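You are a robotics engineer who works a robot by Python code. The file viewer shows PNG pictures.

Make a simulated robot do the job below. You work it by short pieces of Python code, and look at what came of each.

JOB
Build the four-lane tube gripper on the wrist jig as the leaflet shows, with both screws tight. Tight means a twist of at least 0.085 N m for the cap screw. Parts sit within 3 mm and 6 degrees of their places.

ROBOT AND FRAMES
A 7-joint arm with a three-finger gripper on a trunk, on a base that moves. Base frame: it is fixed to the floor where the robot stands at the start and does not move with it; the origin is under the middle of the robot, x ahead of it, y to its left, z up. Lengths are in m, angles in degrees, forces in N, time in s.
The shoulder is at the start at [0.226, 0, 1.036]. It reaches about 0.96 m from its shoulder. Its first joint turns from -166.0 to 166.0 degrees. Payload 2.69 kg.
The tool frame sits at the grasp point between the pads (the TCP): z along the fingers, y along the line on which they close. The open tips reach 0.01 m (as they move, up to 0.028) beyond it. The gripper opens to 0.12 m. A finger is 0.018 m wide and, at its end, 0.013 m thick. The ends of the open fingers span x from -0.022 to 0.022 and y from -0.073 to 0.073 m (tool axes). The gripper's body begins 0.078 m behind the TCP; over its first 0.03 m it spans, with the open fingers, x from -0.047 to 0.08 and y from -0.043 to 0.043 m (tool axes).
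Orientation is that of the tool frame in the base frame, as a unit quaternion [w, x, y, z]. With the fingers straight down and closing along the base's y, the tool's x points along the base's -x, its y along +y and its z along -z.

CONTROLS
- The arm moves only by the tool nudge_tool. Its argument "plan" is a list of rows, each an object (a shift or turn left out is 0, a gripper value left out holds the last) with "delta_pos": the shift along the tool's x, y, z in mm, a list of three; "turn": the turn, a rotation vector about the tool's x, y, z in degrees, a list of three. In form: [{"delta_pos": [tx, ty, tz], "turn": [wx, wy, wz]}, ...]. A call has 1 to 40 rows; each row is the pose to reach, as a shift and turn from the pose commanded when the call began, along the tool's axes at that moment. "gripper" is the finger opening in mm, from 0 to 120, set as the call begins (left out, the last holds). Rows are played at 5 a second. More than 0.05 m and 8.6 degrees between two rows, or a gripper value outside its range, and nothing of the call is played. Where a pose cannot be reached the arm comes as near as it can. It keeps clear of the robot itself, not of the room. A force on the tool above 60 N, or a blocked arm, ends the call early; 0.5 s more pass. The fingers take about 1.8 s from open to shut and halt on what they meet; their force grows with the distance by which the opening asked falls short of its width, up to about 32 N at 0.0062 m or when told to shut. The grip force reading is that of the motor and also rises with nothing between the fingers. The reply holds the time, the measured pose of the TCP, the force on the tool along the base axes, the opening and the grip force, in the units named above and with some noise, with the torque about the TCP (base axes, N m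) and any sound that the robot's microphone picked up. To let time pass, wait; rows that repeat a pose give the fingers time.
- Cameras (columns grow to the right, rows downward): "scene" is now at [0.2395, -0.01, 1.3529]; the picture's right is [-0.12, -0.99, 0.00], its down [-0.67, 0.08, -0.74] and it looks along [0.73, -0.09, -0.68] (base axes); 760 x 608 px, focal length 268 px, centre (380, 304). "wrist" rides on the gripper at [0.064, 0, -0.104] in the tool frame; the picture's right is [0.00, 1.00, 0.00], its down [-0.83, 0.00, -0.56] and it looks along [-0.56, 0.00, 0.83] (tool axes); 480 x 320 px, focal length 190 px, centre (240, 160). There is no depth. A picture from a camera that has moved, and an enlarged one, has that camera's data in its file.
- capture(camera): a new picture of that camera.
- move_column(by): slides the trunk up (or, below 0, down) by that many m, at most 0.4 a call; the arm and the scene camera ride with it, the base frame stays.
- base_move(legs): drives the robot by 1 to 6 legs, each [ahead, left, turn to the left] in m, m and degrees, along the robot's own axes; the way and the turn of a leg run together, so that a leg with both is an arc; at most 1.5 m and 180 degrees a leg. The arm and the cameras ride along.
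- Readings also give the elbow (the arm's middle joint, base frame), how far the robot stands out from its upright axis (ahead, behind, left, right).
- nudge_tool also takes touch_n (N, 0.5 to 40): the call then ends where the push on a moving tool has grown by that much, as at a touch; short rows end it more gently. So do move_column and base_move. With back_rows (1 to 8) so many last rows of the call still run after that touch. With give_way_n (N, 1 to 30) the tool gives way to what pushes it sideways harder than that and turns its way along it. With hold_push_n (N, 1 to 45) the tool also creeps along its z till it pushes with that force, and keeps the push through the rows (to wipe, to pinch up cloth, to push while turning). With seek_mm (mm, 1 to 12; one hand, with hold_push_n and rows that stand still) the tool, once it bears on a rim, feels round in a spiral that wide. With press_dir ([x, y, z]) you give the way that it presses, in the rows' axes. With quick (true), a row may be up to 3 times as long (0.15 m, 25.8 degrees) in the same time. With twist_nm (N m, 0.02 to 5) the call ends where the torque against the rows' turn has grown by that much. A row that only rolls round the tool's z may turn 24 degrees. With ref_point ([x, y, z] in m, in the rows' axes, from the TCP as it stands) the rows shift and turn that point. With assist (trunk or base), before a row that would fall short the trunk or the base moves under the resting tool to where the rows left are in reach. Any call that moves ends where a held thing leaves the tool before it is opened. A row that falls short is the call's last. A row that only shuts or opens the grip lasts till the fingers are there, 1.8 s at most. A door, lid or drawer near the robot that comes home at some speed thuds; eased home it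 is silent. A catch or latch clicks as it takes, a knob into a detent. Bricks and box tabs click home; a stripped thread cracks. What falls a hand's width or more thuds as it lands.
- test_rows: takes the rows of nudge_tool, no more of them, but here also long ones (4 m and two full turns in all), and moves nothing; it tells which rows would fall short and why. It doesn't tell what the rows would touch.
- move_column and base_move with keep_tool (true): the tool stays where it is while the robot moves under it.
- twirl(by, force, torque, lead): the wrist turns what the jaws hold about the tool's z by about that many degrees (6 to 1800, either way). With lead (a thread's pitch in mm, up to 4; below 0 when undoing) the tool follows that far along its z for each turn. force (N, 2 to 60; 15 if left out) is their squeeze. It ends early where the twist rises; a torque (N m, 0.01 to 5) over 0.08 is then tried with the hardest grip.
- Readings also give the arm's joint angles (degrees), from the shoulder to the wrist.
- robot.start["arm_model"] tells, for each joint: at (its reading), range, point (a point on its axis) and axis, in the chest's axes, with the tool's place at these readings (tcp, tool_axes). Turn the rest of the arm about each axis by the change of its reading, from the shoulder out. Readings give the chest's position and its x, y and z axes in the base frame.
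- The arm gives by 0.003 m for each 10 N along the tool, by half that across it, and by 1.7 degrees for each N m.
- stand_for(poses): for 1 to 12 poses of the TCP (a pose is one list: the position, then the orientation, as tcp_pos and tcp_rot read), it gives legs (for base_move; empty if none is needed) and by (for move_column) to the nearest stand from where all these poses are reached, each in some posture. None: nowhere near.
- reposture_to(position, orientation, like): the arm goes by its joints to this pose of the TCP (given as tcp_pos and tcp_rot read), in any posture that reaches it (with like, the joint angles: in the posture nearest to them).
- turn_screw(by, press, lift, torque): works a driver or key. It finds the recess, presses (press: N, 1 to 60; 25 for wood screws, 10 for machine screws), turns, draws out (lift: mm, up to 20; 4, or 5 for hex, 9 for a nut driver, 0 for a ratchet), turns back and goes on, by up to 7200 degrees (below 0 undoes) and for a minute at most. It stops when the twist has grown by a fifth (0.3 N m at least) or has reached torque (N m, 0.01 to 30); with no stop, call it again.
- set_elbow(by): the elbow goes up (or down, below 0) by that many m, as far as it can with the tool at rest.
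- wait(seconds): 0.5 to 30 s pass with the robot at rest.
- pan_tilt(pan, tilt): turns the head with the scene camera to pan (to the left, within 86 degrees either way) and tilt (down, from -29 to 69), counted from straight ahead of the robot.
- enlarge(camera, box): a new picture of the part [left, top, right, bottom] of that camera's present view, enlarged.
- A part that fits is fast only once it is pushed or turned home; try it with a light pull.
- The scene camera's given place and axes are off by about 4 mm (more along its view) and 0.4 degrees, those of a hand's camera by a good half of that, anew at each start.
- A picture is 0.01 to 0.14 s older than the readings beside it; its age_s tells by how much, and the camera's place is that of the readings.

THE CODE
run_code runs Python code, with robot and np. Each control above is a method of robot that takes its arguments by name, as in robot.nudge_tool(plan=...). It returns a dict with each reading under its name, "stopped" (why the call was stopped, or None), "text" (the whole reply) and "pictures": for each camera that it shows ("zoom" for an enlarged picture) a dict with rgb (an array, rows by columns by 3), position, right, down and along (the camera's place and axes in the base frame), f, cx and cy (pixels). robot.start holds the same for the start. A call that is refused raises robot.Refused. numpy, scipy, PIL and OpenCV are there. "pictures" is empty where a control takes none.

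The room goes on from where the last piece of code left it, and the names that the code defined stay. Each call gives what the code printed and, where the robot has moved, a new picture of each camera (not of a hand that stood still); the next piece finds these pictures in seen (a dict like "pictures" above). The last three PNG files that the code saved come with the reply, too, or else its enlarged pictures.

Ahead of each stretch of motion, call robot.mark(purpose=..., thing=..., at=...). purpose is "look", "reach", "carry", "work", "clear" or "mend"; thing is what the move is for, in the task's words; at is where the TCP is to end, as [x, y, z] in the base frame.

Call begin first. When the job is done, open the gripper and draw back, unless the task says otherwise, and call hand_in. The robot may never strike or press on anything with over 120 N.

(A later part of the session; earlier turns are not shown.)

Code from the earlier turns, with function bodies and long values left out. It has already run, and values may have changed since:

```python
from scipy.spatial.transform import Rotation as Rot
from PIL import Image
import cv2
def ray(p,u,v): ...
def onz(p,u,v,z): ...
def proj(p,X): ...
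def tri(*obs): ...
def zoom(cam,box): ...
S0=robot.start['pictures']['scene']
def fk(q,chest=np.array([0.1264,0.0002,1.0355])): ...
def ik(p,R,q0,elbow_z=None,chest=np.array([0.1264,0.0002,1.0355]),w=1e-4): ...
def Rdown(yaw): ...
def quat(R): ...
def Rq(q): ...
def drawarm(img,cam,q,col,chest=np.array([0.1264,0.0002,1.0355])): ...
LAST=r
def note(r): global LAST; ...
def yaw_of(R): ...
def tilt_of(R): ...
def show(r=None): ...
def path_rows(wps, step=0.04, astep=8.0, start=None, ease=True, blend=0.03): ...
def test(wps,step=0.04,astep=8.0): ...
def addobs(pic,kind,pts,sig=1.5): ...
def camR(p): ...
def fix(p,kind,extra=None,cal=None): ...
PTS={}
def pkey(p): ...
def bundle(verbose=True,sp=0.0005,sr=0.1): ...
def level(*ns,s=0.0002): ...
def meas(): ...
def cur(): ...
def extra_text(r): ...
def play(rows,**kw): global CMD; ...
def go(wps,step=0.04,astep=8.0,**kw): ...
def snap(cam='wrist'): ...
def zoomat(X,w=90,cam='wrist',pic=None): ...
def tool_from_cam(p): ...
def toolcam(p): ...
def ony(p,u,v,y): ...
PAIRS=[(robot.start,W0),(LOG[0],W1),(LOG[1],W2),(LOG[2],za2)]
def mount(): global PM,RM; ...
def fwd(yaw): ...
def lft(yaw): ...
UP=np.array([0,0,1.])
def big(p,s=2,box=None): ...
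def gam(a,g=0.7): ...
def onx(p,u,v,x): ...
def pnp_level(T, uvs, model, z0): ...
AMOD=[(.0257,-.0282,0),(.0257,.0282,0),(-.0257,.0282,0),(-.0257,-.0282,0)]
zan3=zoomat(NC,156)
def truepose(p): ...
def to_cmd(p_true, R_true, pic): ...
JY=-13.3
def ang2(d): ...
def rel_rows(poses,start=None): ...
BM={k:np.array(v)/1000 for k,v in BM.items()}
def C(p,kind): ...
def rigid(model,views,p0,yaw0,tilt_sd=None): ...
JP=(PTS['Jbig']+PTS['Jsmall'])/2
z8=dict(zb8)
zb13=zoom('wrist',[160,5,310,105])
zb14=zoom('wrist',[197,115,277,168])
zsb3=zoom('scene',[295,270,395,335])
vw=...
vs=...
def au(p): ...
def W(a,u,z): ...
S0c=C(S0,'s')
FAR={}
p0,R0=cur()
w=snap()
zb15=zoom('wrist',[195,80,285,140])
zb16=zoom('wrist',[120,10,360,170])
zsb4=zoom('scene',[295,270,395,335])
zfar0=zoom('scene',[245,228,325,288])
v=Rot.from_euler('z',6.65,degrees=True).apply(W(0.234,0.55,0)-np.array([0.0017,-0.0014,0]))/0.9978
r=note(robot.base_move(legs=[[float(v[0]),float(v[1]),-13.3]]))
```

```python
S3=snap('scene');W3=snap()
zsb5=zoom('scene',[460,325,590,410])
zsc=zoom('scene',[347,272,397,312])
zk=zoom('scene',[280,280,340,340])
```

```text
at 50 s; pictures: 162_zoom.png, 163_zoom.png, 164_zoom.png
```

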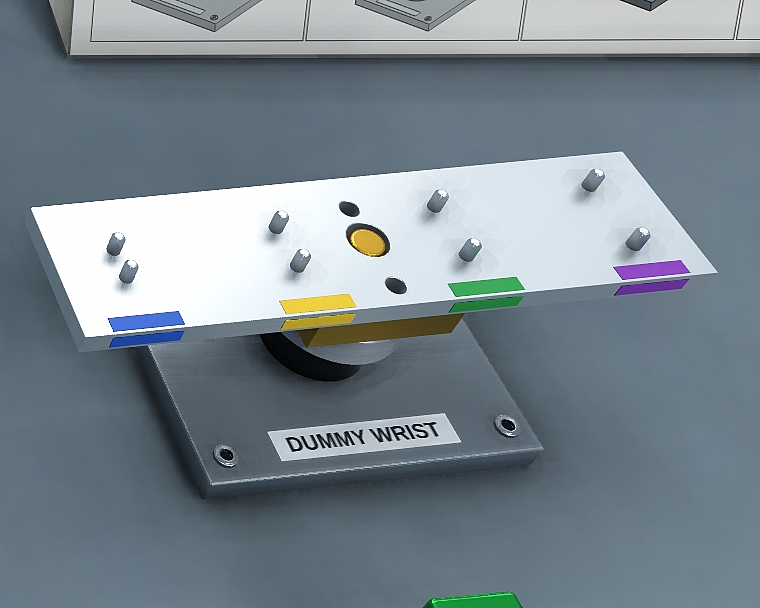

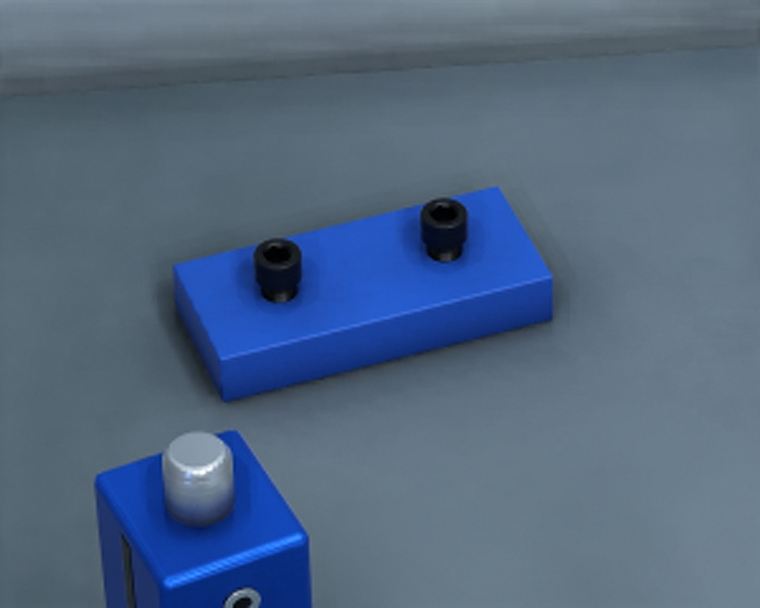

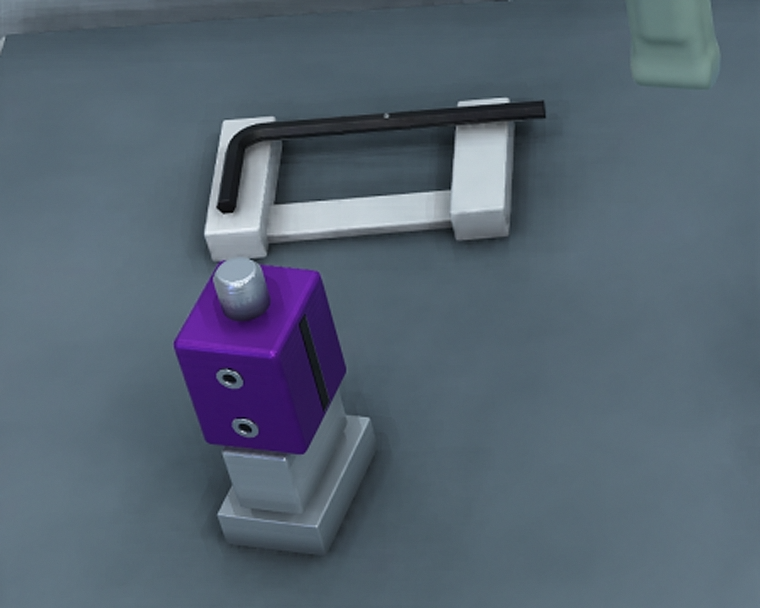

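```python
zfar1=zoom('scene',[345,272,440,345])
zgr1=zoom('scene',[505,408,570,460])
zwb=zoom('wrist',[120,100,330,240])
```

```text
at 50 s; pictures: 165_zoom.png, 166_zoom.png, 167_zoom.png
```

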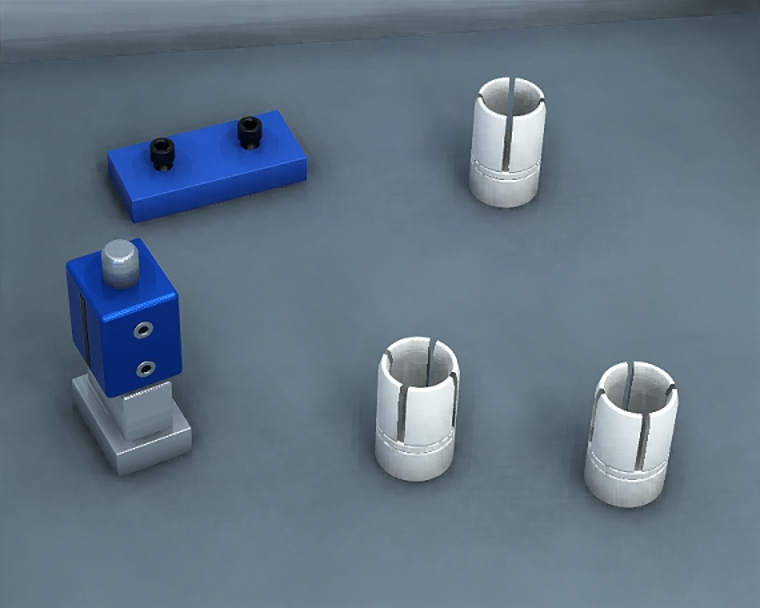

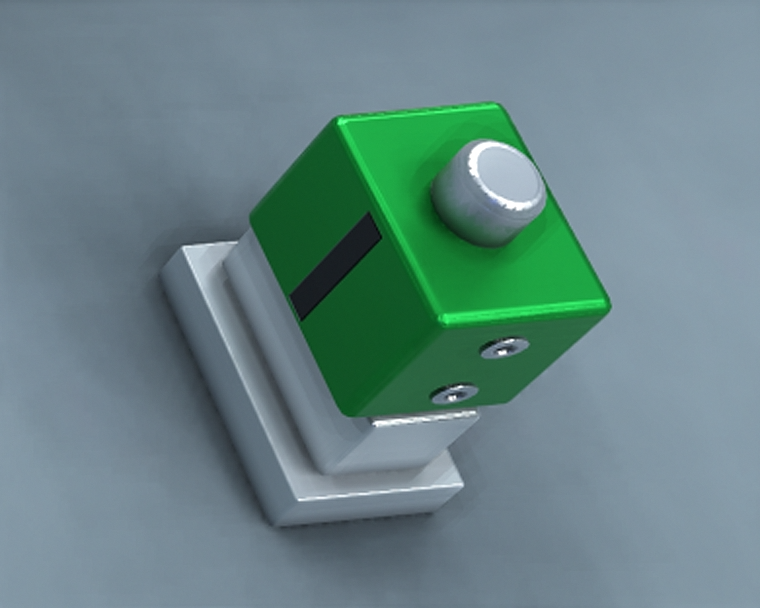

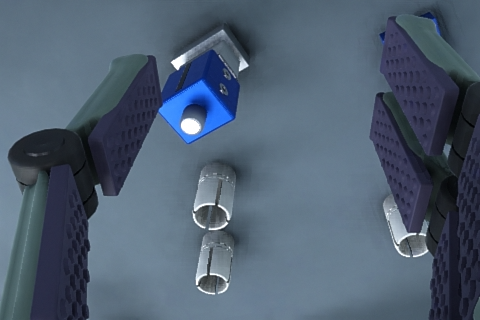

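```python
ob=dict(Lh=(368,240),Lhb=(396,285),Lhf=(349,208),LpYb=(304,253),LpYf=(282,215),LpGb=(475,243),LpGf=(442,194),JsFL=(226,454),JsFR=(508,425),JFL=(210,484),JFR=(543,448))
c=fix(zsb5,'s')
for n,uv in ob.items(): print(n,(proj(c,PTS[n])-uv).round(1),((onz(c,*uv,PTS[n][2])-PTS[n])*1000).round(1))
c0=C(zfar0,'s');c1=fix(zsc,'s');c2=fix(zfar1,'s');cw=fix(zwb,'w')
for n,a,b in (('s1',(347,159),(278,252)),('s2',(439,152),(444,211)),('hBL',(313,164),(173,266)),('hBR',(492,152),(499,187)),('hFR',(489,191),(552,276)),('hFL',(303,207),(221,357)),('hFL0',(309,230),(225,402)),('hFR0',(492,215),(552,321)),('blue',(117,183),(197,447))):
    X,e=tri((c0,*a),(c1,*b));print(n,X,e,au(X))
print('blue',tri((c2,120,247),(cw,191,125)))
print('c2',tri((c2,420,362),(cw,212,214)),'c3',tri((c2,639,388),(cw,212,283)))
```

```text
Lh [-0.5 -0.9] [-0.4  0.1  0. ]
Lhb [ 0.3 -0.1] [-0.   0.1  0. ]
Lhf [ 0.5 -0.1] [0.  0.2 0. ]
LpYb [ 0.4 -0.9] [-0.3  0.4 -0. ]
LpYf [-0.  -1.5] [-0.5  0.4  0. ]
LpGb [-0.3 -2. ] [-0.7  0.6 -0. ]
LpGf [ 0.8 -2.4] [-0.8  1.1  0. ]
JsFL [0.2 0.8] [ 0.3 -0.1  0. ]
JsFR [-1.   0.1] [-0.1 -0.4  0. ]
JFL [ 2.7 -0.1] [0.3 0.9 0. ]
JFR [1.2 0.4] [0.3 0.3 0. ]
s1 [1.1875 0.2547 0.8218] [0.12, 0.12] [1.097 0.521 0.822]
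s2 [1.1891 0.2186 0.8215] [0.11, 0.11] [1.107 0.486 0.821]
hBL [1.2027 0.273  0.8118] [0.46, 0.46] [1.108 0.542 0.812]
hBR [1.2045 0.2012 0.8114] [0.11, 0.11] [1.126 0.473 0.811]
hFR [1.1754 0.1999 0.8099] [0.34, 0.34] [1.098 0.465 0.81 ]
hFL [1.1716 0.2722 0.8111] [0.42, 0.42] [1.078 0.534 0.811]
hFL0 [1.1698 0.2723 0.8011] [0.02, 0.02] [1.076 0.534 0.801]
hFR0 [1.1731 0.2006 0.8   ] [0.52, 0.52] [1.095 0.465 0.8  ]
blue [1.0714 0.3029 0.8828] [0.03, 0.03] [0.973 0.541 0.883]
blue (array([1.0696, 0.3038, 0.8842]), [0.66, 0.66])
c2 (array([1.0258, 0.2156, 0.8428]), [0.91, 0.91]) c3 (array([0.9903, 0.1526, 0.8435]), [0.55, 0.55])
at 50 s; pictures: none, as the robot has not moved
```

```python
zft=zoom('scene',[318,238,368,293])
zfw=zoom('wrist',[262,95,382,215])
zfw2=zoom('wrist',[120,110,220,195])
print('at table touch',pnp_level(toolcam(zan3),[(102,46),(383,50),(354,254),(127,253)],AMOD,0.02))
```

```text
at table touch (array([ 1.5884,  1.2818, 10.7002]), np.float64(0.3963559903146157), np.float64(1.0511649130794467))
at 50 s; pictures: 168_zoom.png, 169_zoom.png, 170_zoom.png
```

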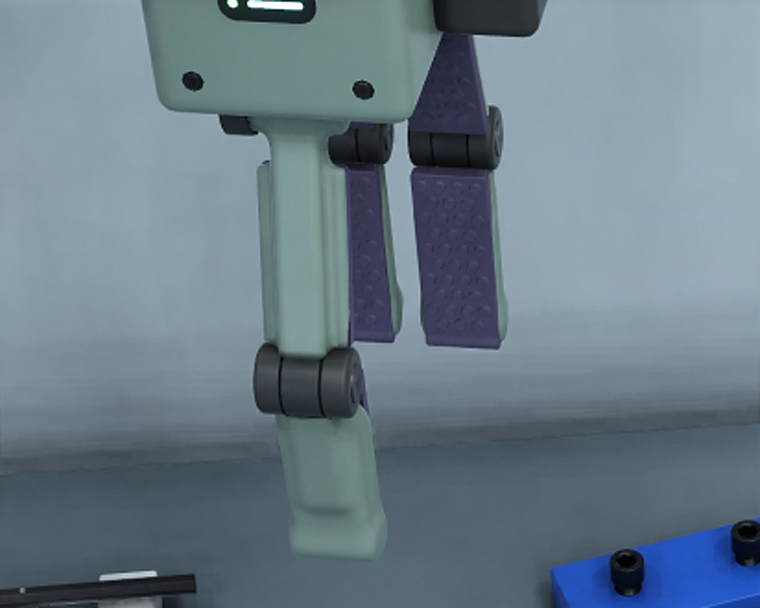

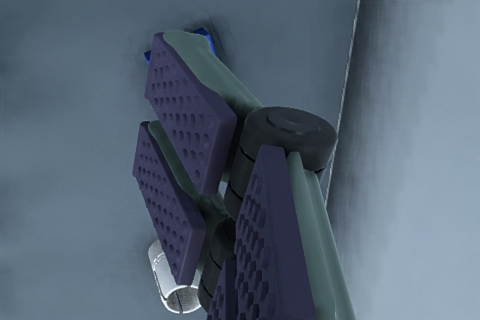

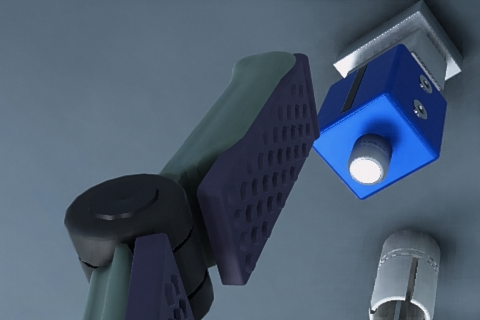

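```python
a,R=truepose(zfw);cs=fix(zft,'s');cw=fix(zfw,'w')
for n,s,w_ in (('far outer tip',(499,349),(133,174)),('far inner tip',(427,346),(141,123)),('near inner tip',(394,342),(145,95)),('far outer base',(490,171),(177,283)),('far inner base',(412,169),(191,228))):
    X,e=tri((cs,*s),(cw,*w_));print(n,(R.T@(X-a)*1000).round(1),e)
T=toolcam(zfw);T2=toolcam(zfw2)
for y in (0.03585,0.037,0.038):
    print(y,[(ony(T,u,v,y)*1000).round(1) for u,v in ((153,34),(145,95),(141,123),(133,174))],[(ony(T2,u,v,-y)*1000).round(1) for u,v in ((307,54),(319,136))])
```

```text
far outer tip [-22.   36.8  24.1] [0.01, 0.01]
far inner tip [-4.4 36.8 24.4] [0.08, 0.08]
near inner tip [ 4.1 37.  24.3] [0.37, 0.37]
far outer base [-22.   39.1 -22.8] [1.36, 1.36]
far inner base [ -4.2  38.2 -23.5] [0.7, 0.7]
0.03585 [array([22.3, 35.8, 22.4]), array([ 5.9, 35.8, 21. ]), array([-2.5, 35.8, 20.6]), array([-19.7,  35.8,  20.7])] [array([  8.7, -35.8,  25.1]), array([ -9.3, -35.8,  24.5])]
0.037 [array([20.9, 37. , 26.7]), array([ 4. , 37. , 25.2]), array([-4.7, 37. , 24.8]), array([-22.5,  37. ,  24.9])] [array([  6.9, -37. ,  29.1]), array([-11.5, -37. ,  28.5])]
0.038 [array([19.6, 38. , 30.4]), array([ 2.2, 38. , 28.9]), array([-6.7, 38. , 28.5]), array([-25. ,  38. ,  28.6])] [array([  5.4, -38. ,  32.6]), array([-13.5, -38. ,  32. ])]
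at 50 s; pictures: none, as the robot has not moved
```

```python
S3c=fix(S3,'s')
X,e=tri((S0c,127,121),(S3c,154,149));print('board',au(X),e)
X,e=tri((S0c,353,183),(S3c,481,209));print('leaflet top left',au(X),e)
print('table back',au(onz(c1,0,97,0.8)),au(onz(c1,760,46,0.8)))
SC1=np.array([1.1875,0.2547,0.8217]);SC2=np.array([1.1891,0.2186,0.8217])
test([([SC1[0],SC1[1],0.885],Rdown(256.7)),([SC1[0],SC1[1],0.844],Rdown(256.7))],0.025)
ch=np.array(LAST['chest position']);print(au(ch+0.1*fwd(-12.3)),np.linalg.norm((SC1-ch-0.1*fwd(-12.3))[:2]))
zw_=zoom('scene',[295,140,375,260])
```

```text
board [1.163 0.961 1.201] [0.22, 0.22]
leaflet top left [1.08  0.223 1.065] [1.72, 1.72]
table back [1.184 0.577 0.8  ] [1.183 0.408 0.8  ]
8 every row is in reach
[0.451 0.552 1.031] 0.6464148290757052
at 50 s; pictures: scene, wrist, 172_zoom.png
```

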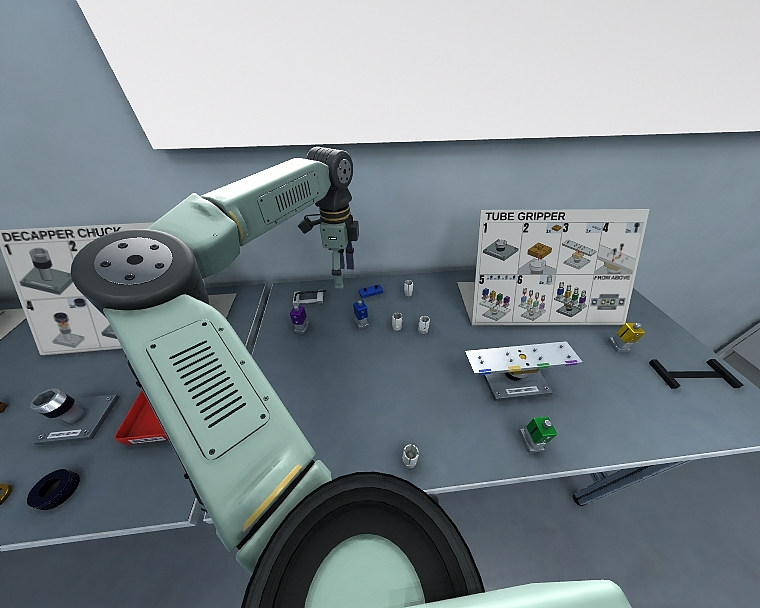

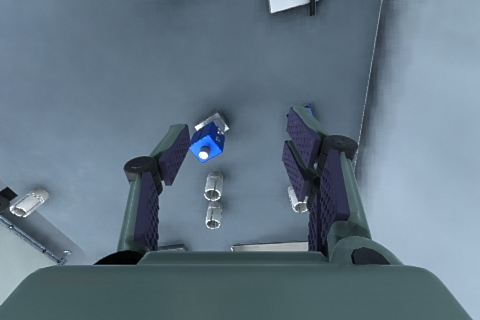

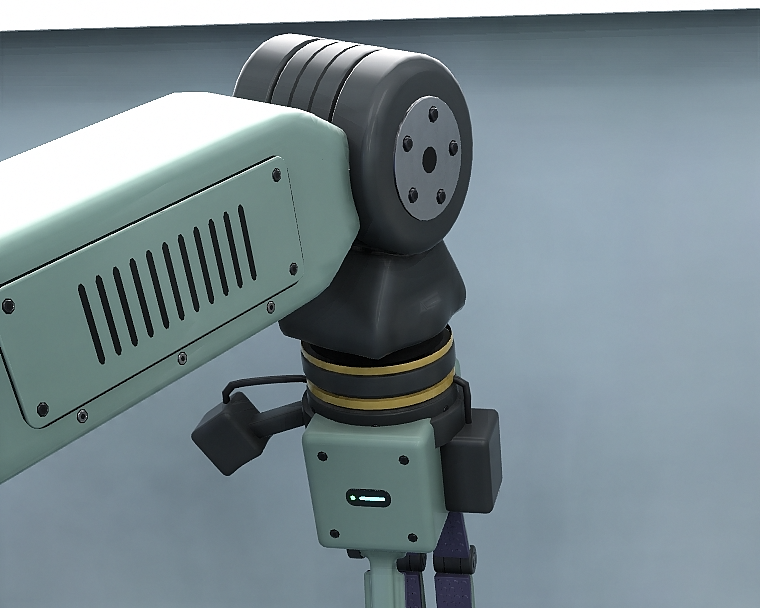

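```python
def go2(wps,tail,step=0.035,astep=8.0,tstep=0.006,**kw):
    # fast through wps, then a slow straight tail to the last point (keeps the arm from overshooting)
    st=cur();rows=path_rows(wps,step,astep)
    p,R=np.array(wps[-1][0],float),wps[-1][1];tail=np.array(tail,float)
    n=max(1,int(np.ceil(np.linalg.norm(tail-p)/tstep)))
    tr=rel_rows([(p+(tail-p)*(i+1)/n,R) for i in range(n)],st)
    for t in tr: t['turn']=rows[-1]['turn']
    return play(rows+tr,**kw)
robot.mark(purpose='reach',thing='cap screw',at=[SC1[0],SC1[1],0.844])
Rs=Rdown(256.7)
r=go2([(W(1.088,0.528,0.905),Rs),([SC1[0],SC1[1],0.878],Rs)],[SC1[0],SC1[1],0.862],step=0.025,gripper=24)
w=snap();PAIRS.append((r,w));print(truepose(w)[0],yaw_of(truepose(w)[1]))
zs10=zoom('wrist',[180,85,300,165])
zs11=zoom('scene',[347,262,397,312])
```

```text
t 52.7 p [1.187, 0.2524, 0.8635] yaw -103.32 tilt [-0.12  0.34] F [-0.2, 0.0, -0.4] T [-0.01, 0.04, 0.0] open 0.0236 gf 0.1 q [-27.1, 103.6, 101.0, 62.8, 73.0, 87.0, -123.0] stopped None
   meas-cmd mm [-0.5 -2.3  1.5] deg [ 0.34  0.12 -0.02] chest z 1.031
[1.1861 0.2543 0.8634] -103.34906356196254
at 53 s; pictures: scene, wrist, 176_zoom.png, 177_zoom.png
```

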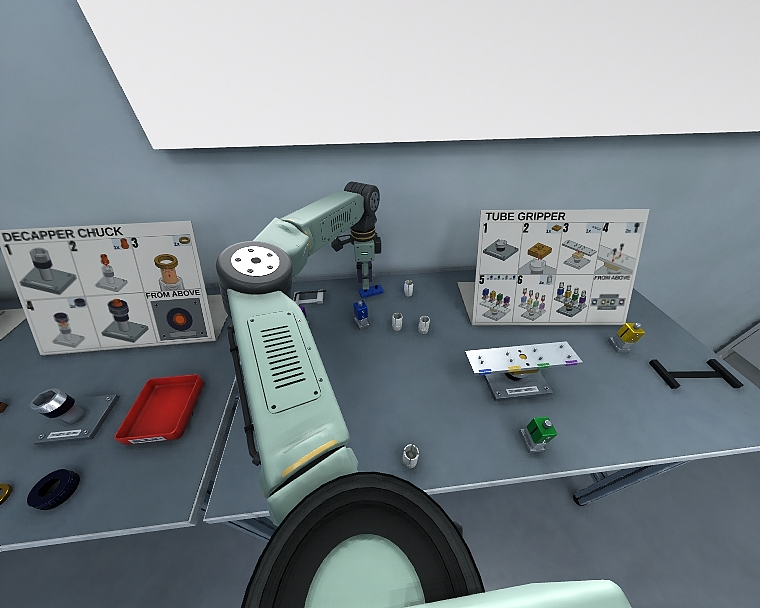

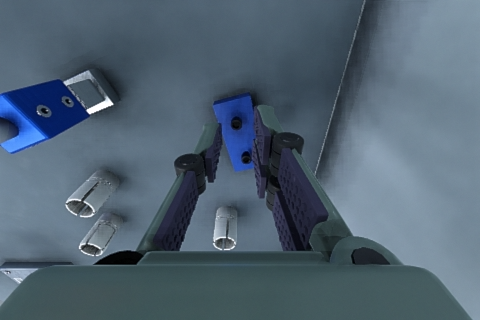

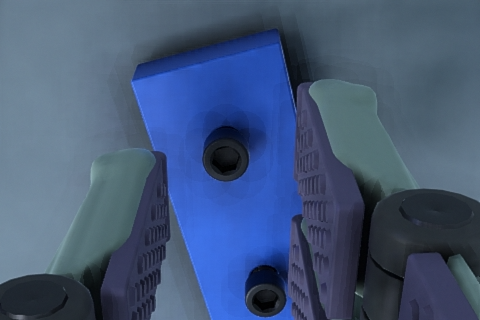

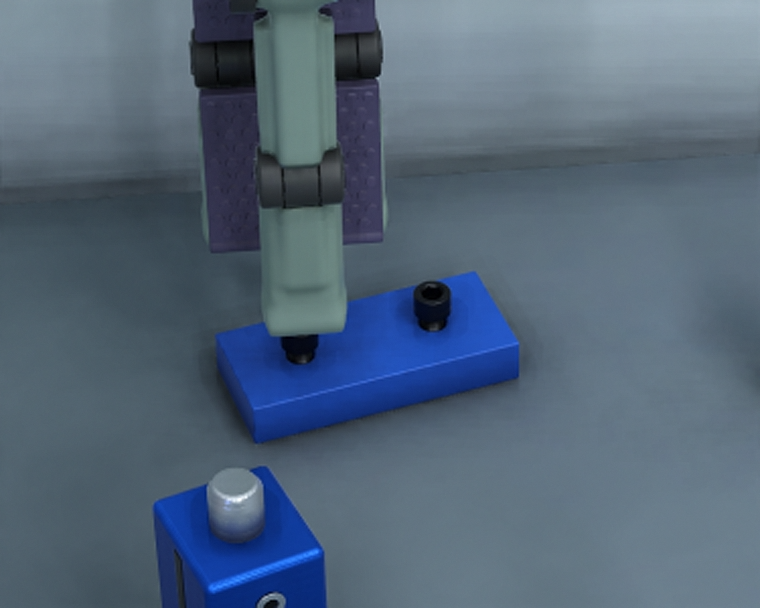

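```python
addobs(zsb5,'s',ob,1.5)
addobs(zfar0,'s',dict(S1=(347,159),S2=(439,152),hBL=(313,164),hBR=(492,152),hFR=(489,191),hFL=(303,207),hFL0=(309,230),hFR0=(492,215),Mblue=(117,183)),2)
addobs(zsc,'s',dict(S1=(278,252),S2=(444,211),hBL=(173,266),hBR=(499,187),hFR=(552,276),hFL=(221,357),hFL0=(225,402),hFR0=(552,321),Mblue=(197,447)),2)
addobs(zs11,'s',dict(S2=(432,293),hBL=(216,335),hBR=(475,272),hFR=(519,344),hFL=(254,409),hFL0=(257,442),hFR0=(518,377),Mblue=(235,484)),2)
addobs(zs10,'w',dict(S1=(226,160),S2=(266,301),hFL=(132,81),hBL=(281,42),hFL0=(137,67)),1.2)
addobs(zwb,'w',dict(Mblue=(191,125)),1.2)
level('S1','S2');level('hBL','hBR','hFR','hFL');level('Aa0','hFL0','hFR0',s=0.0005)
bundle(('S','h','M'),sp=0.0007)
a,R=truepose(zs10);print(a,R.T@(PTS['S1']-a)*1000)
T=toolcam(zs10);print('head dia',np.linalg.norm(onz(T,203,160,0.0415)-onz(T,249,160,0.0415)))
print([(ony(T,u,v,s*0.0125)*1000).round(1) for u,v,s in ((165,152,-1),(170,237,-1),(299,84,1),(294,217,1))])
print([(onx(T,u,v,x)*1000).round(1) for u,v,x in ((165,152,.009),(170,237,-.009),(299,84,.022),(294,217,-.004))])
```

```text
s mm [-1.38  1.58 -5.79] +- [1.15 1.48 1.13] deg [-0.5   0.1   0.24] +- [0.11 0.09 0.07]
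w mm [ 1.44 -0.3  -0.89] +- [0.41 0.64 0.89] deg [-0.15  0.24 -0.02] +- [0.09 0.08 0.08]
rms px 0.7 worst [('JFR', 'w', array([-2.5, -1.1])), ('Ac', 'w', array([0.8, 2.6])), ('JFR', 'w', array([2. , 1.1])), ('BFL', 's', array([ 3. , -1.6]))]
Mblue [1.0695 0.3033 0.8828] [0.8 0.6 1.2]
S1 [1.1862 0.2555 0.8212] [0.8 0.7 1.1]
S2 [1.1871 0.2195 0.8212] [0.8 0.7 1.1]
hBL [1.2018 0.2737 0.8107] [0.8 0.7 1.1]
hBR [1.2033 0.202  0.8107] [1.  0.7 1.1]
hFL [1.1701 0.2728 0.8108] [0.8 0.7 1.1]
hFL0 [1.1697 0.2726 0.7997] [0.8 0.7 1. ]
hFR [1.1723 0.2011 0.8107] [0.9 0.7 1.1]
hFR0 [1.1717 0.2015 0.7994] [1.1 0.7 1. ]
[1.1865 0.2542 0.8633] [ 1.0007 -0.4843 42.0627]
head dia 0.009473410502122621
[array([  5. , -12.5,  36.8]), array([-15.1, -12.5,  38.3]), array([22.1, 12.5, 26.6]), array([-1.9, 12.5, 22.6])]
[array([  9. , -11.6,  27.3]), array([ -9. , -11.4,  27.4]), array([22. , 12.5, 26.8]), array([-4. , 12.8, 26.6])]
at 53 s; pictures: none, as the robot has not moved
```

```python
r=play([dict(delta_pos=[1.0,-1.8,z]) for z in (6,12,17,20.6)])
w=snap();PAIRS.append((r,w));print(truepose(w)[0],yaw_of(truepose(w)[1]))
zs12=zoom('wrist',[190,100,280,160])
T=toolcam(zs12)
```

```text
t 53.9 p [1.186, 0.2564, 0.8418] yaw -103.40 tilt [-0.14  0.18] F [-0.2, 0.5, -0.3] T [0.01, 0.02, -0.01] open 0.0236 gf 0.1 q [-27.5, 102.1, 102.0, 63.7, 73.9, 85.2, -123.2] stopped None
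   meas-cmd mm [0.  0.3 0.4] deg [ 0.18  0.14 -0.1 ] chest z 1.031
[1.188  0.2552 0.843 ] -103.33206894119319
at 54 s; pictures: scene, wrist, 181_zoom.png
```

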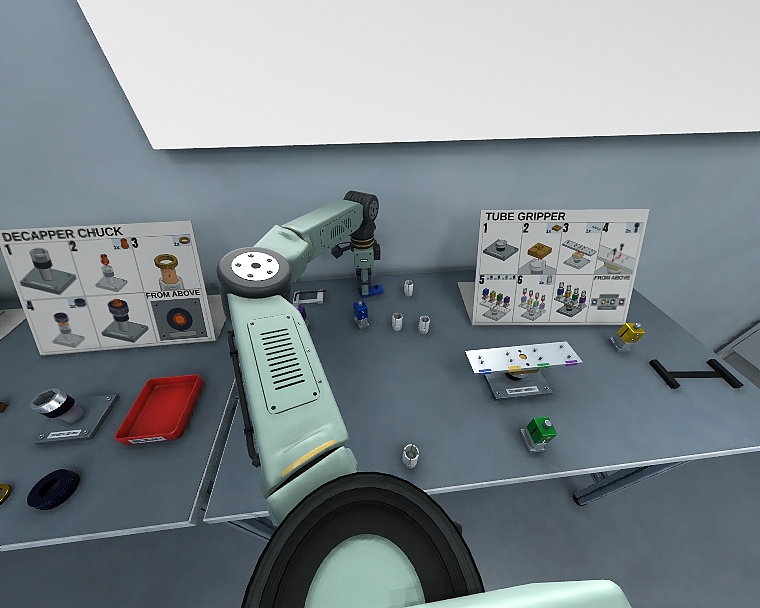

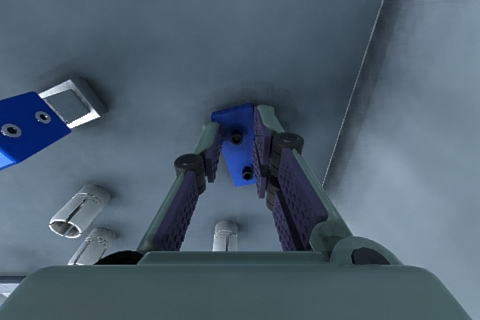

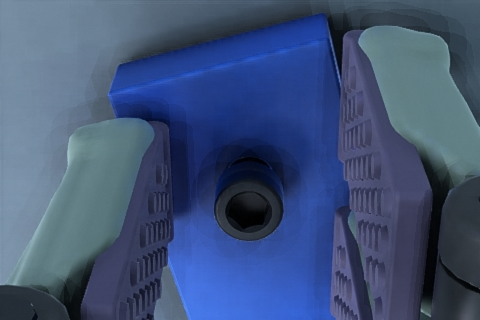

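```python
print(onz(T,249,209,0.0213)*1000)
r=play([dict(delta_pos=[0,-1.6,0])],gripper=0)
zs13=zoom('wrist',[190,100,280,160])
zs14=zoom('scene',[347,262,397,312])
```

```text
[-1.2272 -0.1193 21.3   ]
t 54.6 p [1.186, 0.2563, 0.8414] yaw -103.40 tilt [-0.14  0.18] F [-0.3, 0.1, 0.6] T [-0.02, 0.05, 0.02] open 0.007 gf 20.9 q [-27.8, 102.2, 102.0, 64.3, 73.9, 85.0, -123.5] stopped None
   meas-cmd mm [ 1.6 -0.2 -0. ] deg [ 0.18  0.14 -0.1 ] chest z 1.031
at 55 s; pictures: scene, wrist, 184_zoom.png, 185_zoom.png
```

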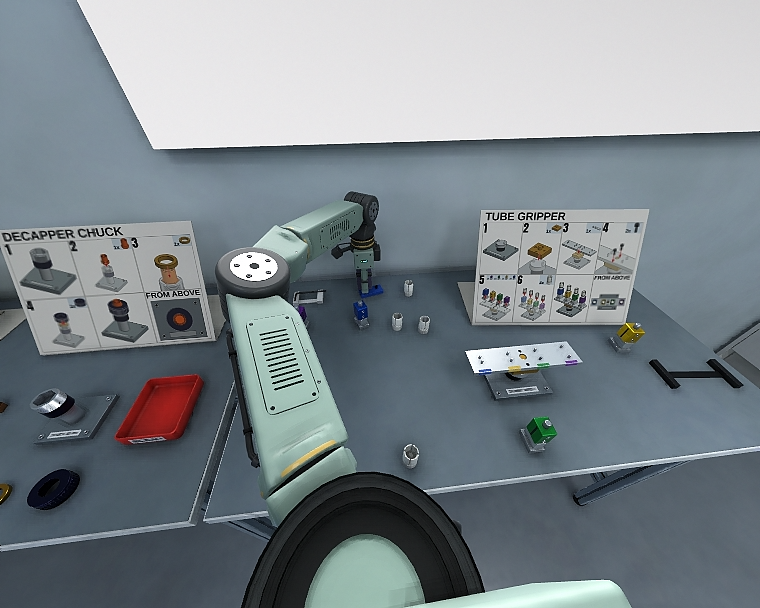

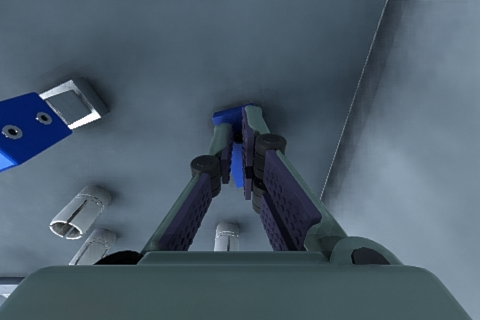

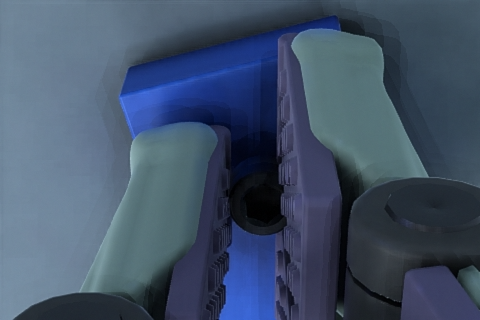

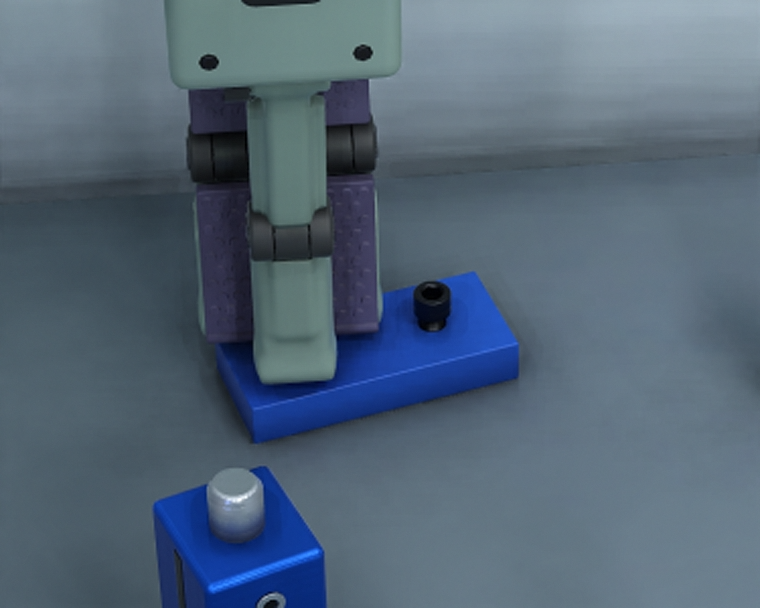

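```python
HF=PTS['Lhb'].copy();HB=PTS['Lhf'].copy();print(HF,HB)
robot.mark(purpose='carry',thing='cap screw',at=[HF[0],HF[1],0.909])
p0,R0=cur()
r=play([dict(delta_pos=[0,0,-z]) for z in (3,8,15,25,38)])
zs15=zoom('wrist',[190,100,280,160]);zs16=zoom('scene',[347,255,397,305])
```

```text
[0.7735 0.0259 0.8755] [0.8068 0.0182 0.8755]
t 56.1 p [1.1844, 0.256, 0.8784] yaw -103.23 tilt [-0.19  0.43] F [-0.3, -0.5, 0.2] T [0.02, 0.0, 0.02] open 0.0066 gf 32.1 q [-27.8, 104.9, 100.3, 63.2, 72.1, 88.1, -122.8] stopped None
   meas-cmd mm [-0.  -0.5 -1. ] deg [0.43 0.19 0.07] chest z 1.0309
at 56 s; pictures: scene, wrist, 188_zoom.png, 189_zoom.png
```

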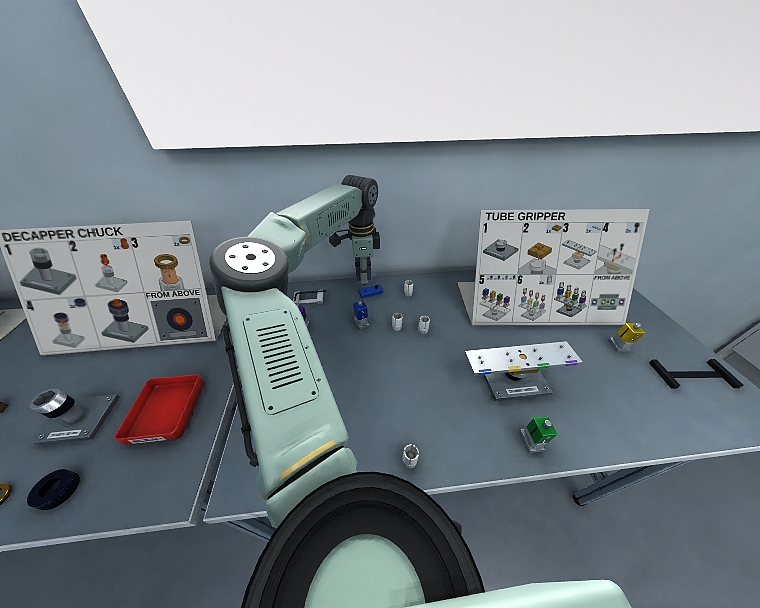

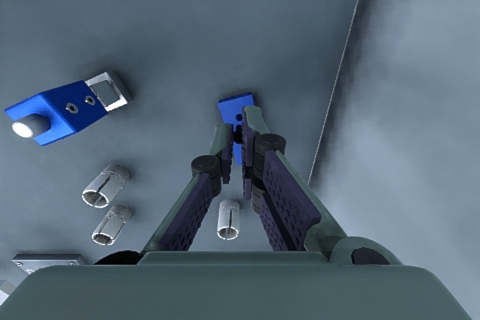

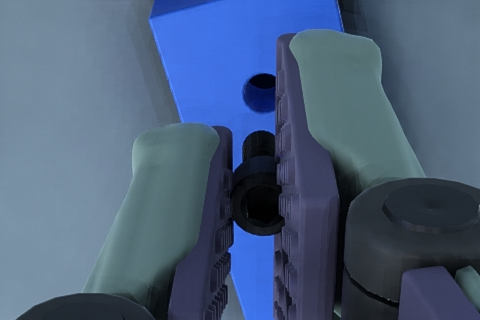

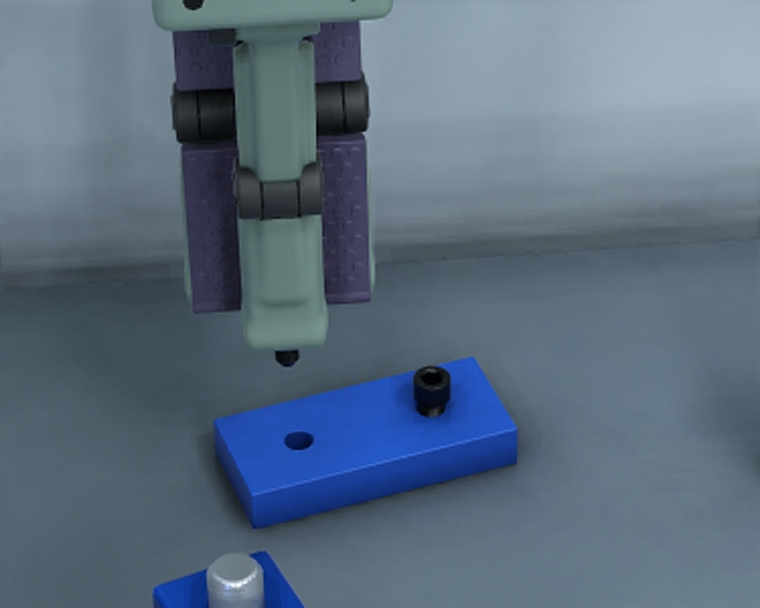

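```python
YS=121.7
Rt=Rdown(YS)
off=Rt@np.array([0,0.0015,0])
pt=np.array([HF[0],HF[1],0])-off
wps=[(W(1.05,0.49,0.93),Rdown(245)),(W(0.90,0.41,0.95),Rdown(195)),(W(0.765,0.225,0.95),Rdown(128)),(pt+UP*0.941,Rt)]
test(wps,0.03)
r=go2(wps,pt+UP*0.927,step=0.03,tstep=0.005)
w=snap();PAIRS.append((r,w));print(truepose(w)[0],yaw_of(truepose(w)[1]))
zs17=zoom('wrist',[190,90,280,150]);zs18=zoom('wrist',[120,40,360,200]);zs19=zoom('scene',[490,330,560,385])
```

```text
19 every row is in reach
t 60.8 p [0.7729, 0.0282, 0.926] yaw 121.75 tilt [-0.11 -0.2 ] F [-0.2, -0.7, -0.1] T [-0.01, -0.02, 0.0] open 0.0066 gf 31.8 q [-6.6, 105.6, 81.3, 109.3, 72.4, 92.6, -58.5] stopped None
   meas-cmd mm [-1.9  1.5 -1. ] deg [-0.2   0.11  0.05] chest z 1.0311
[0.7745 0.0277 0.9269] 121.81032240527402
at 61 s; pictures: scene, wrist, 194_zoom.png, 195_zoom.png, 196_zoom.png
```

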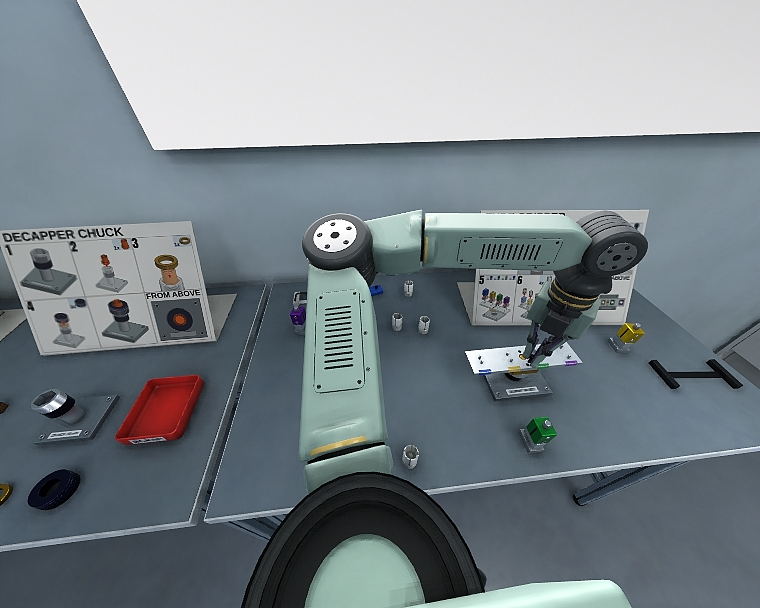

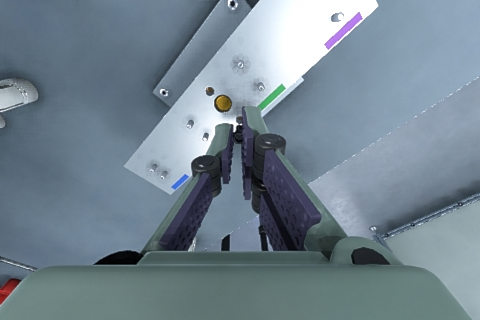

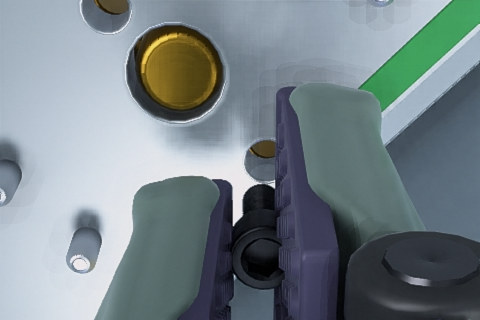

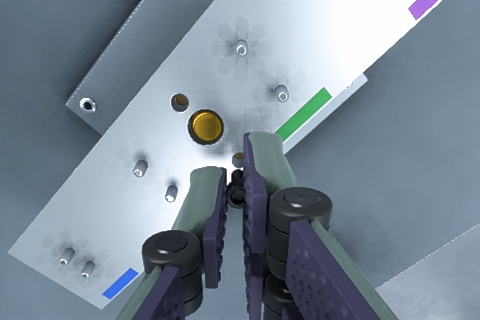

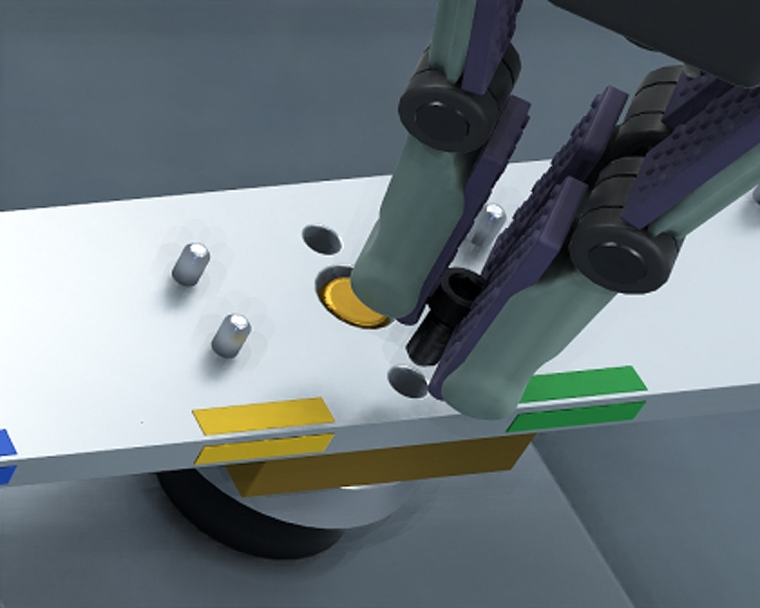

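```python
addobs(zs17,'w',dict(Lh=(176,74),LpYb=(81,264)),1.2)
addobs(zs18,'w',dict(Lh=(205,127),Lhf=(179,102),LpYb=(171,197),LpYf=(138,172),LpGb=(283,95),LpGf=(241,49),JsBL=(88,104),JBL=(65,104),LpBb=(86,274),LpBf=(64,261)),0.8)
addobs(zs19,'s',dict(Lhb=(408,381),Lhf=(322,240),LpYb=(238,322),LpYf=(197,250),LpGf=(495,211)),2)
addobs(zsb5,'s',dict(LpBb=(131,264),LpBf=(118,237),LpPb=(643,232),LpPf=(598,173)),1.5)
addobs(zsb4,'s',dict(LpBb=(107,211),LpBf=(117,190),LpPb=(631,260),LpPf=(641,210)),1.5)
level('Lh','Lhb','Lhf');level(*['Lp'+a+b for a in 'PGYB' for b in 'bf'],s=0.0003)
bundle('L',sp=0.0007)
cw=C(zs17,'w');cs=C(zs19,'s');a,R=truepose(zs17)
X,e=tri((cw,266,256),(cs,462,287));print('head',X,e,R.T@(X-a)*1000)
print('hole in tool',R.T@(PTS['Lhb']-a)*1000)
def ring(im,cam,c,rad,col,s=2):
    for t in np.arange(0,360,8):
        cv2.circle(im,tuple(int(round(s*v+s/2-.5)) for v in proj(cam,np.array(c)+rad*fwd(t))),1,col,-1)
ims=[]
for pic,cam,s,box in ((zs17,cw,4,(200,110,320,300)),(zs19,cs,4,(370,240,510,430))):
    im=gam(big(pic,s),0.5)
    ring(im,cam,X,0.0048,(255,0,0),s);ring(im,cam,X-UP*0.006,0.005,(255,0,0),s);ring(im,cam,X-UP*0.021,0.003,(0,255,0),s);ring(im,cam,PTS['Lhb'],0.0038,(0,0,255),s)
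    ims.append(im[box[1]*s:box[3]*s,box[0]*s:box[2]*s])
Image.fromarray(np.hstack(ims)).save('a.png')
```

```text
s mm [-0.75  1.57 -5.71] +- [1.04 1.42 1.07] deg [-0.51  0.06  0.25] +- [0.1  0.08 0.07]
w mm [ 1.41 -0.24 -0.82] +- [0.37 0.63 0.87] deg [-0.14  0.22 -0.02] +- [0.08 0.07 0.08]
rms px 0.69 worst [('JFR', 'w', array([-2.5, -1.1])), ('Ac', 'w', array([0.8, 2.7])), ('BFL', 's', array([ 3.1, -1.6])), ('JFR', 'w', array([-1.6,  0.4]))]
Lh [0.7931 0.0214 0.8753] [0.3 0.3 1. ]
Lhb [0.7736 0.0257 0.8754] [0.3 0.3 1. ]
Lhf [0.8068 0.018  0.8753] [0.3 0.3 1. ]
LpBb [0.8086 0.1145 0.8837] [0.5 0.5 1. ]
LpBf [0.8203 0.112  0.8837] [0.5 0.5 1. ]
LpGb [ 0.7753 -0.0071  0.8837] [0.4 0.3 1. ]
LpGf [ 0.7968 -0.0119  0.8838] [0.3 0.3 1. ]
LpPb [ 0.7587 -0.0673  0.8838] [0.5 0.5 1. ]
LpPf [ 0.785  -0.0738  0.8838] [0.6 0.6 1.1]
LpYb [0.7918 0.0541 0.8839] [0.3 0.3 1. ]
LpYf [0.8087 0.0502 0.8837] [0.3 0.3 1. ]
head [0.7734 0.0274 0.9065] [0.44, 0.44] [ 0.0702  1.7354 20.6755]
hole in tool [ 1.5691  2.4131 51.8015]
at 61 s; pictures: a.png
```

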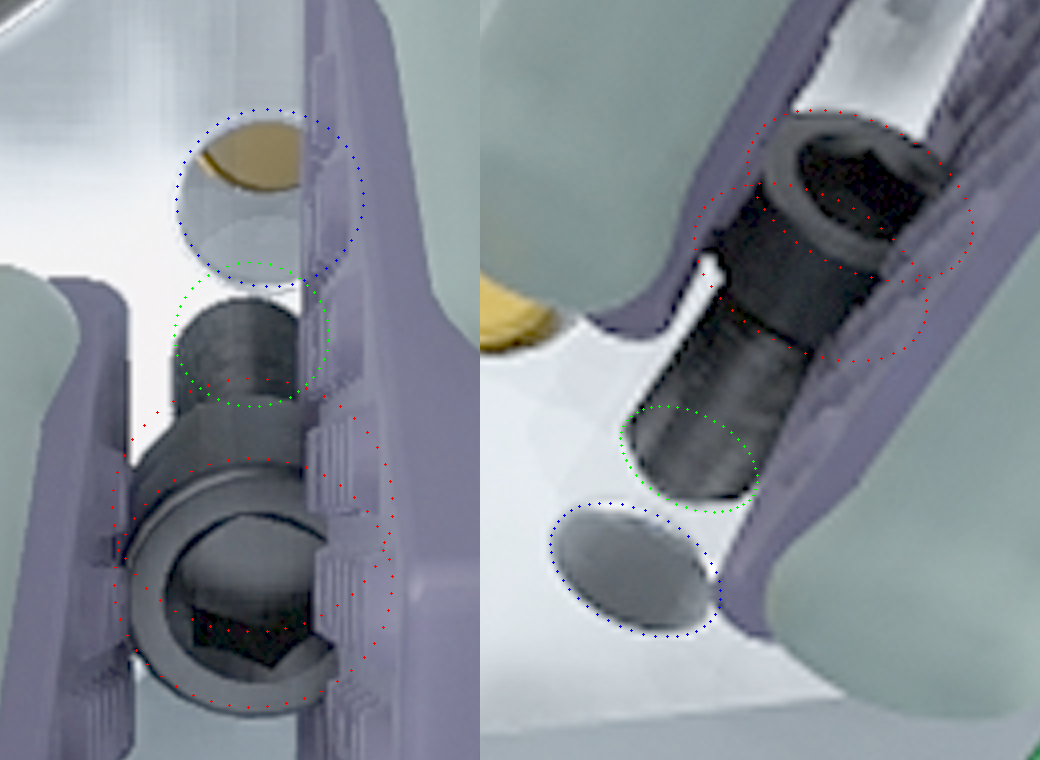

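```python
r=play([dict(delta_pos=[1.6,0.9,z]) for z in (3,6,8,10,12,14,16,17.5,19,20.5,22,23.5,25)],touch_n=4)
w=snap();PAIRS.append((r,w));print(truepose(w)[0],yaw_of(truepose(w)[1]))
zs20=zoom('wrist',[190,90,280,150]);zs21=zoom('scene',[490,330,560,385])
```

```text
t 64.2 p [0.7741, 0.0253, 0.9062] yaw 121.75 tilt [-0.11 -0.2 ] F [0.2, 0.0, 0.5] T [0.01, -0.01, 0.05] open 0.0061 gf 31.4 q [-6.4, 104.3, 83.5, 110.1, 74.4, 90.9, -58.9] stopped stopped in row 13: the force on the tool changed by as much as was asked; the commanded pose now lies on the row's line, as far along as the tool got
["stopped in row 13: the force on the tool changed by as much as was asked; the commanded pose now lies on the row's line, as far along as the tool got"]
   meas-cmd mm [-0.8  0.5  4.2] deg [-0.2   0.11  0.05] chest z 1.0311
[0.7752 0.0262 0.9061] 121.85830643047497
at 64 s; pictures: scene, wrist, 200_zoom.png, 201_zoom.png
```

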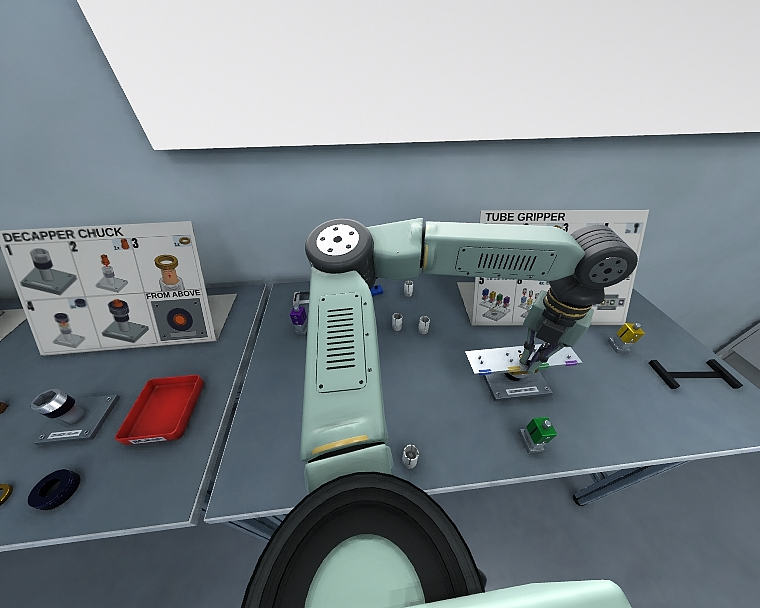

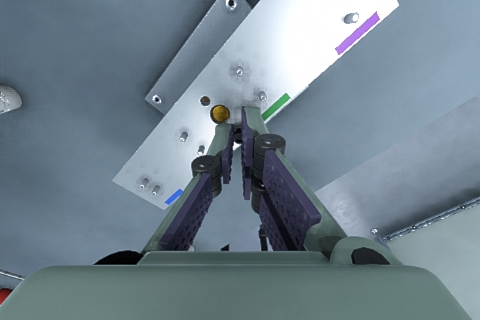

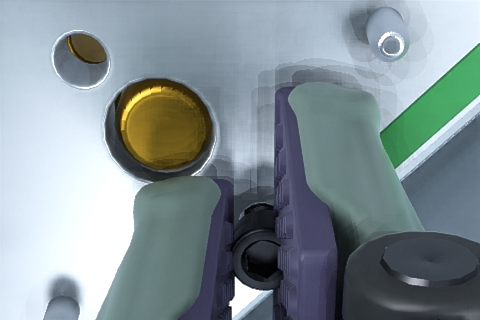

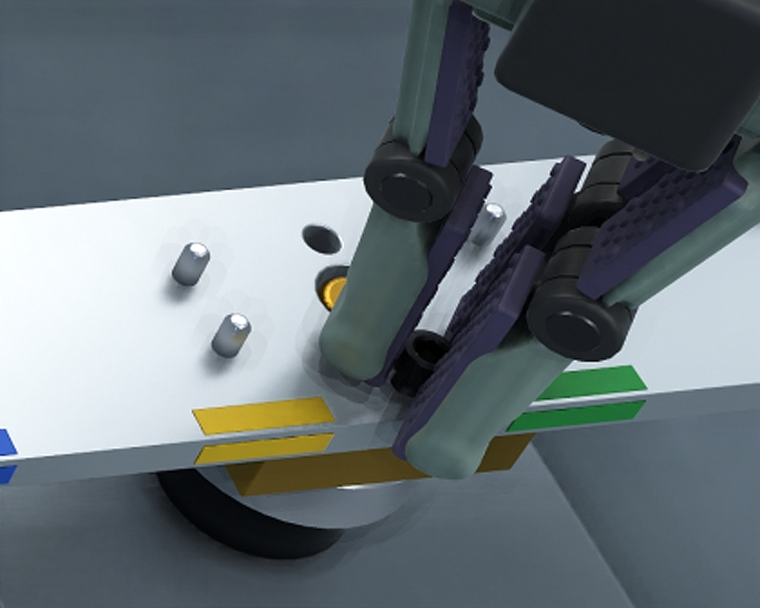

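```python
robot.mark(purpose='work',thing='cap screw',at=[0.7745,0.026,0.905])
r=note(robot.twirl(by=360,force=15,torque=0.13,lead=1.0));CMD=None;show(r);extra_text(r)
w=snap();PAIRS.append((r,w));print(truepose(w)[0],yaw_of(truepose(w)[1]))
zs22=zoom('wrist',[190,90,280,150]);zs23=zoom('scene',[490,330,560,385])
```

```text
t 80.5 p [0.7711, 0.024, 0.9039] yaw -58.66 tilt [-0.5   0.28] F [0.7, -0.3, 0.4] T [0.04, 0.0, 0.0] open 0.0127 gf 0.0 q [-4.6, 96.5, 78.5, 109.7, 79.4, 98.5, 119.6] stopped None
['mean force: [-1.12, -0.05, -0.65]', 'fingers rolled: 360.0', 'strokes: 3']
[0.772  0.0236 0.9048] -58.63360089279605
at 81 s; pictures: scene, wrist, 205_zoom.png, 206_zoom.png
```

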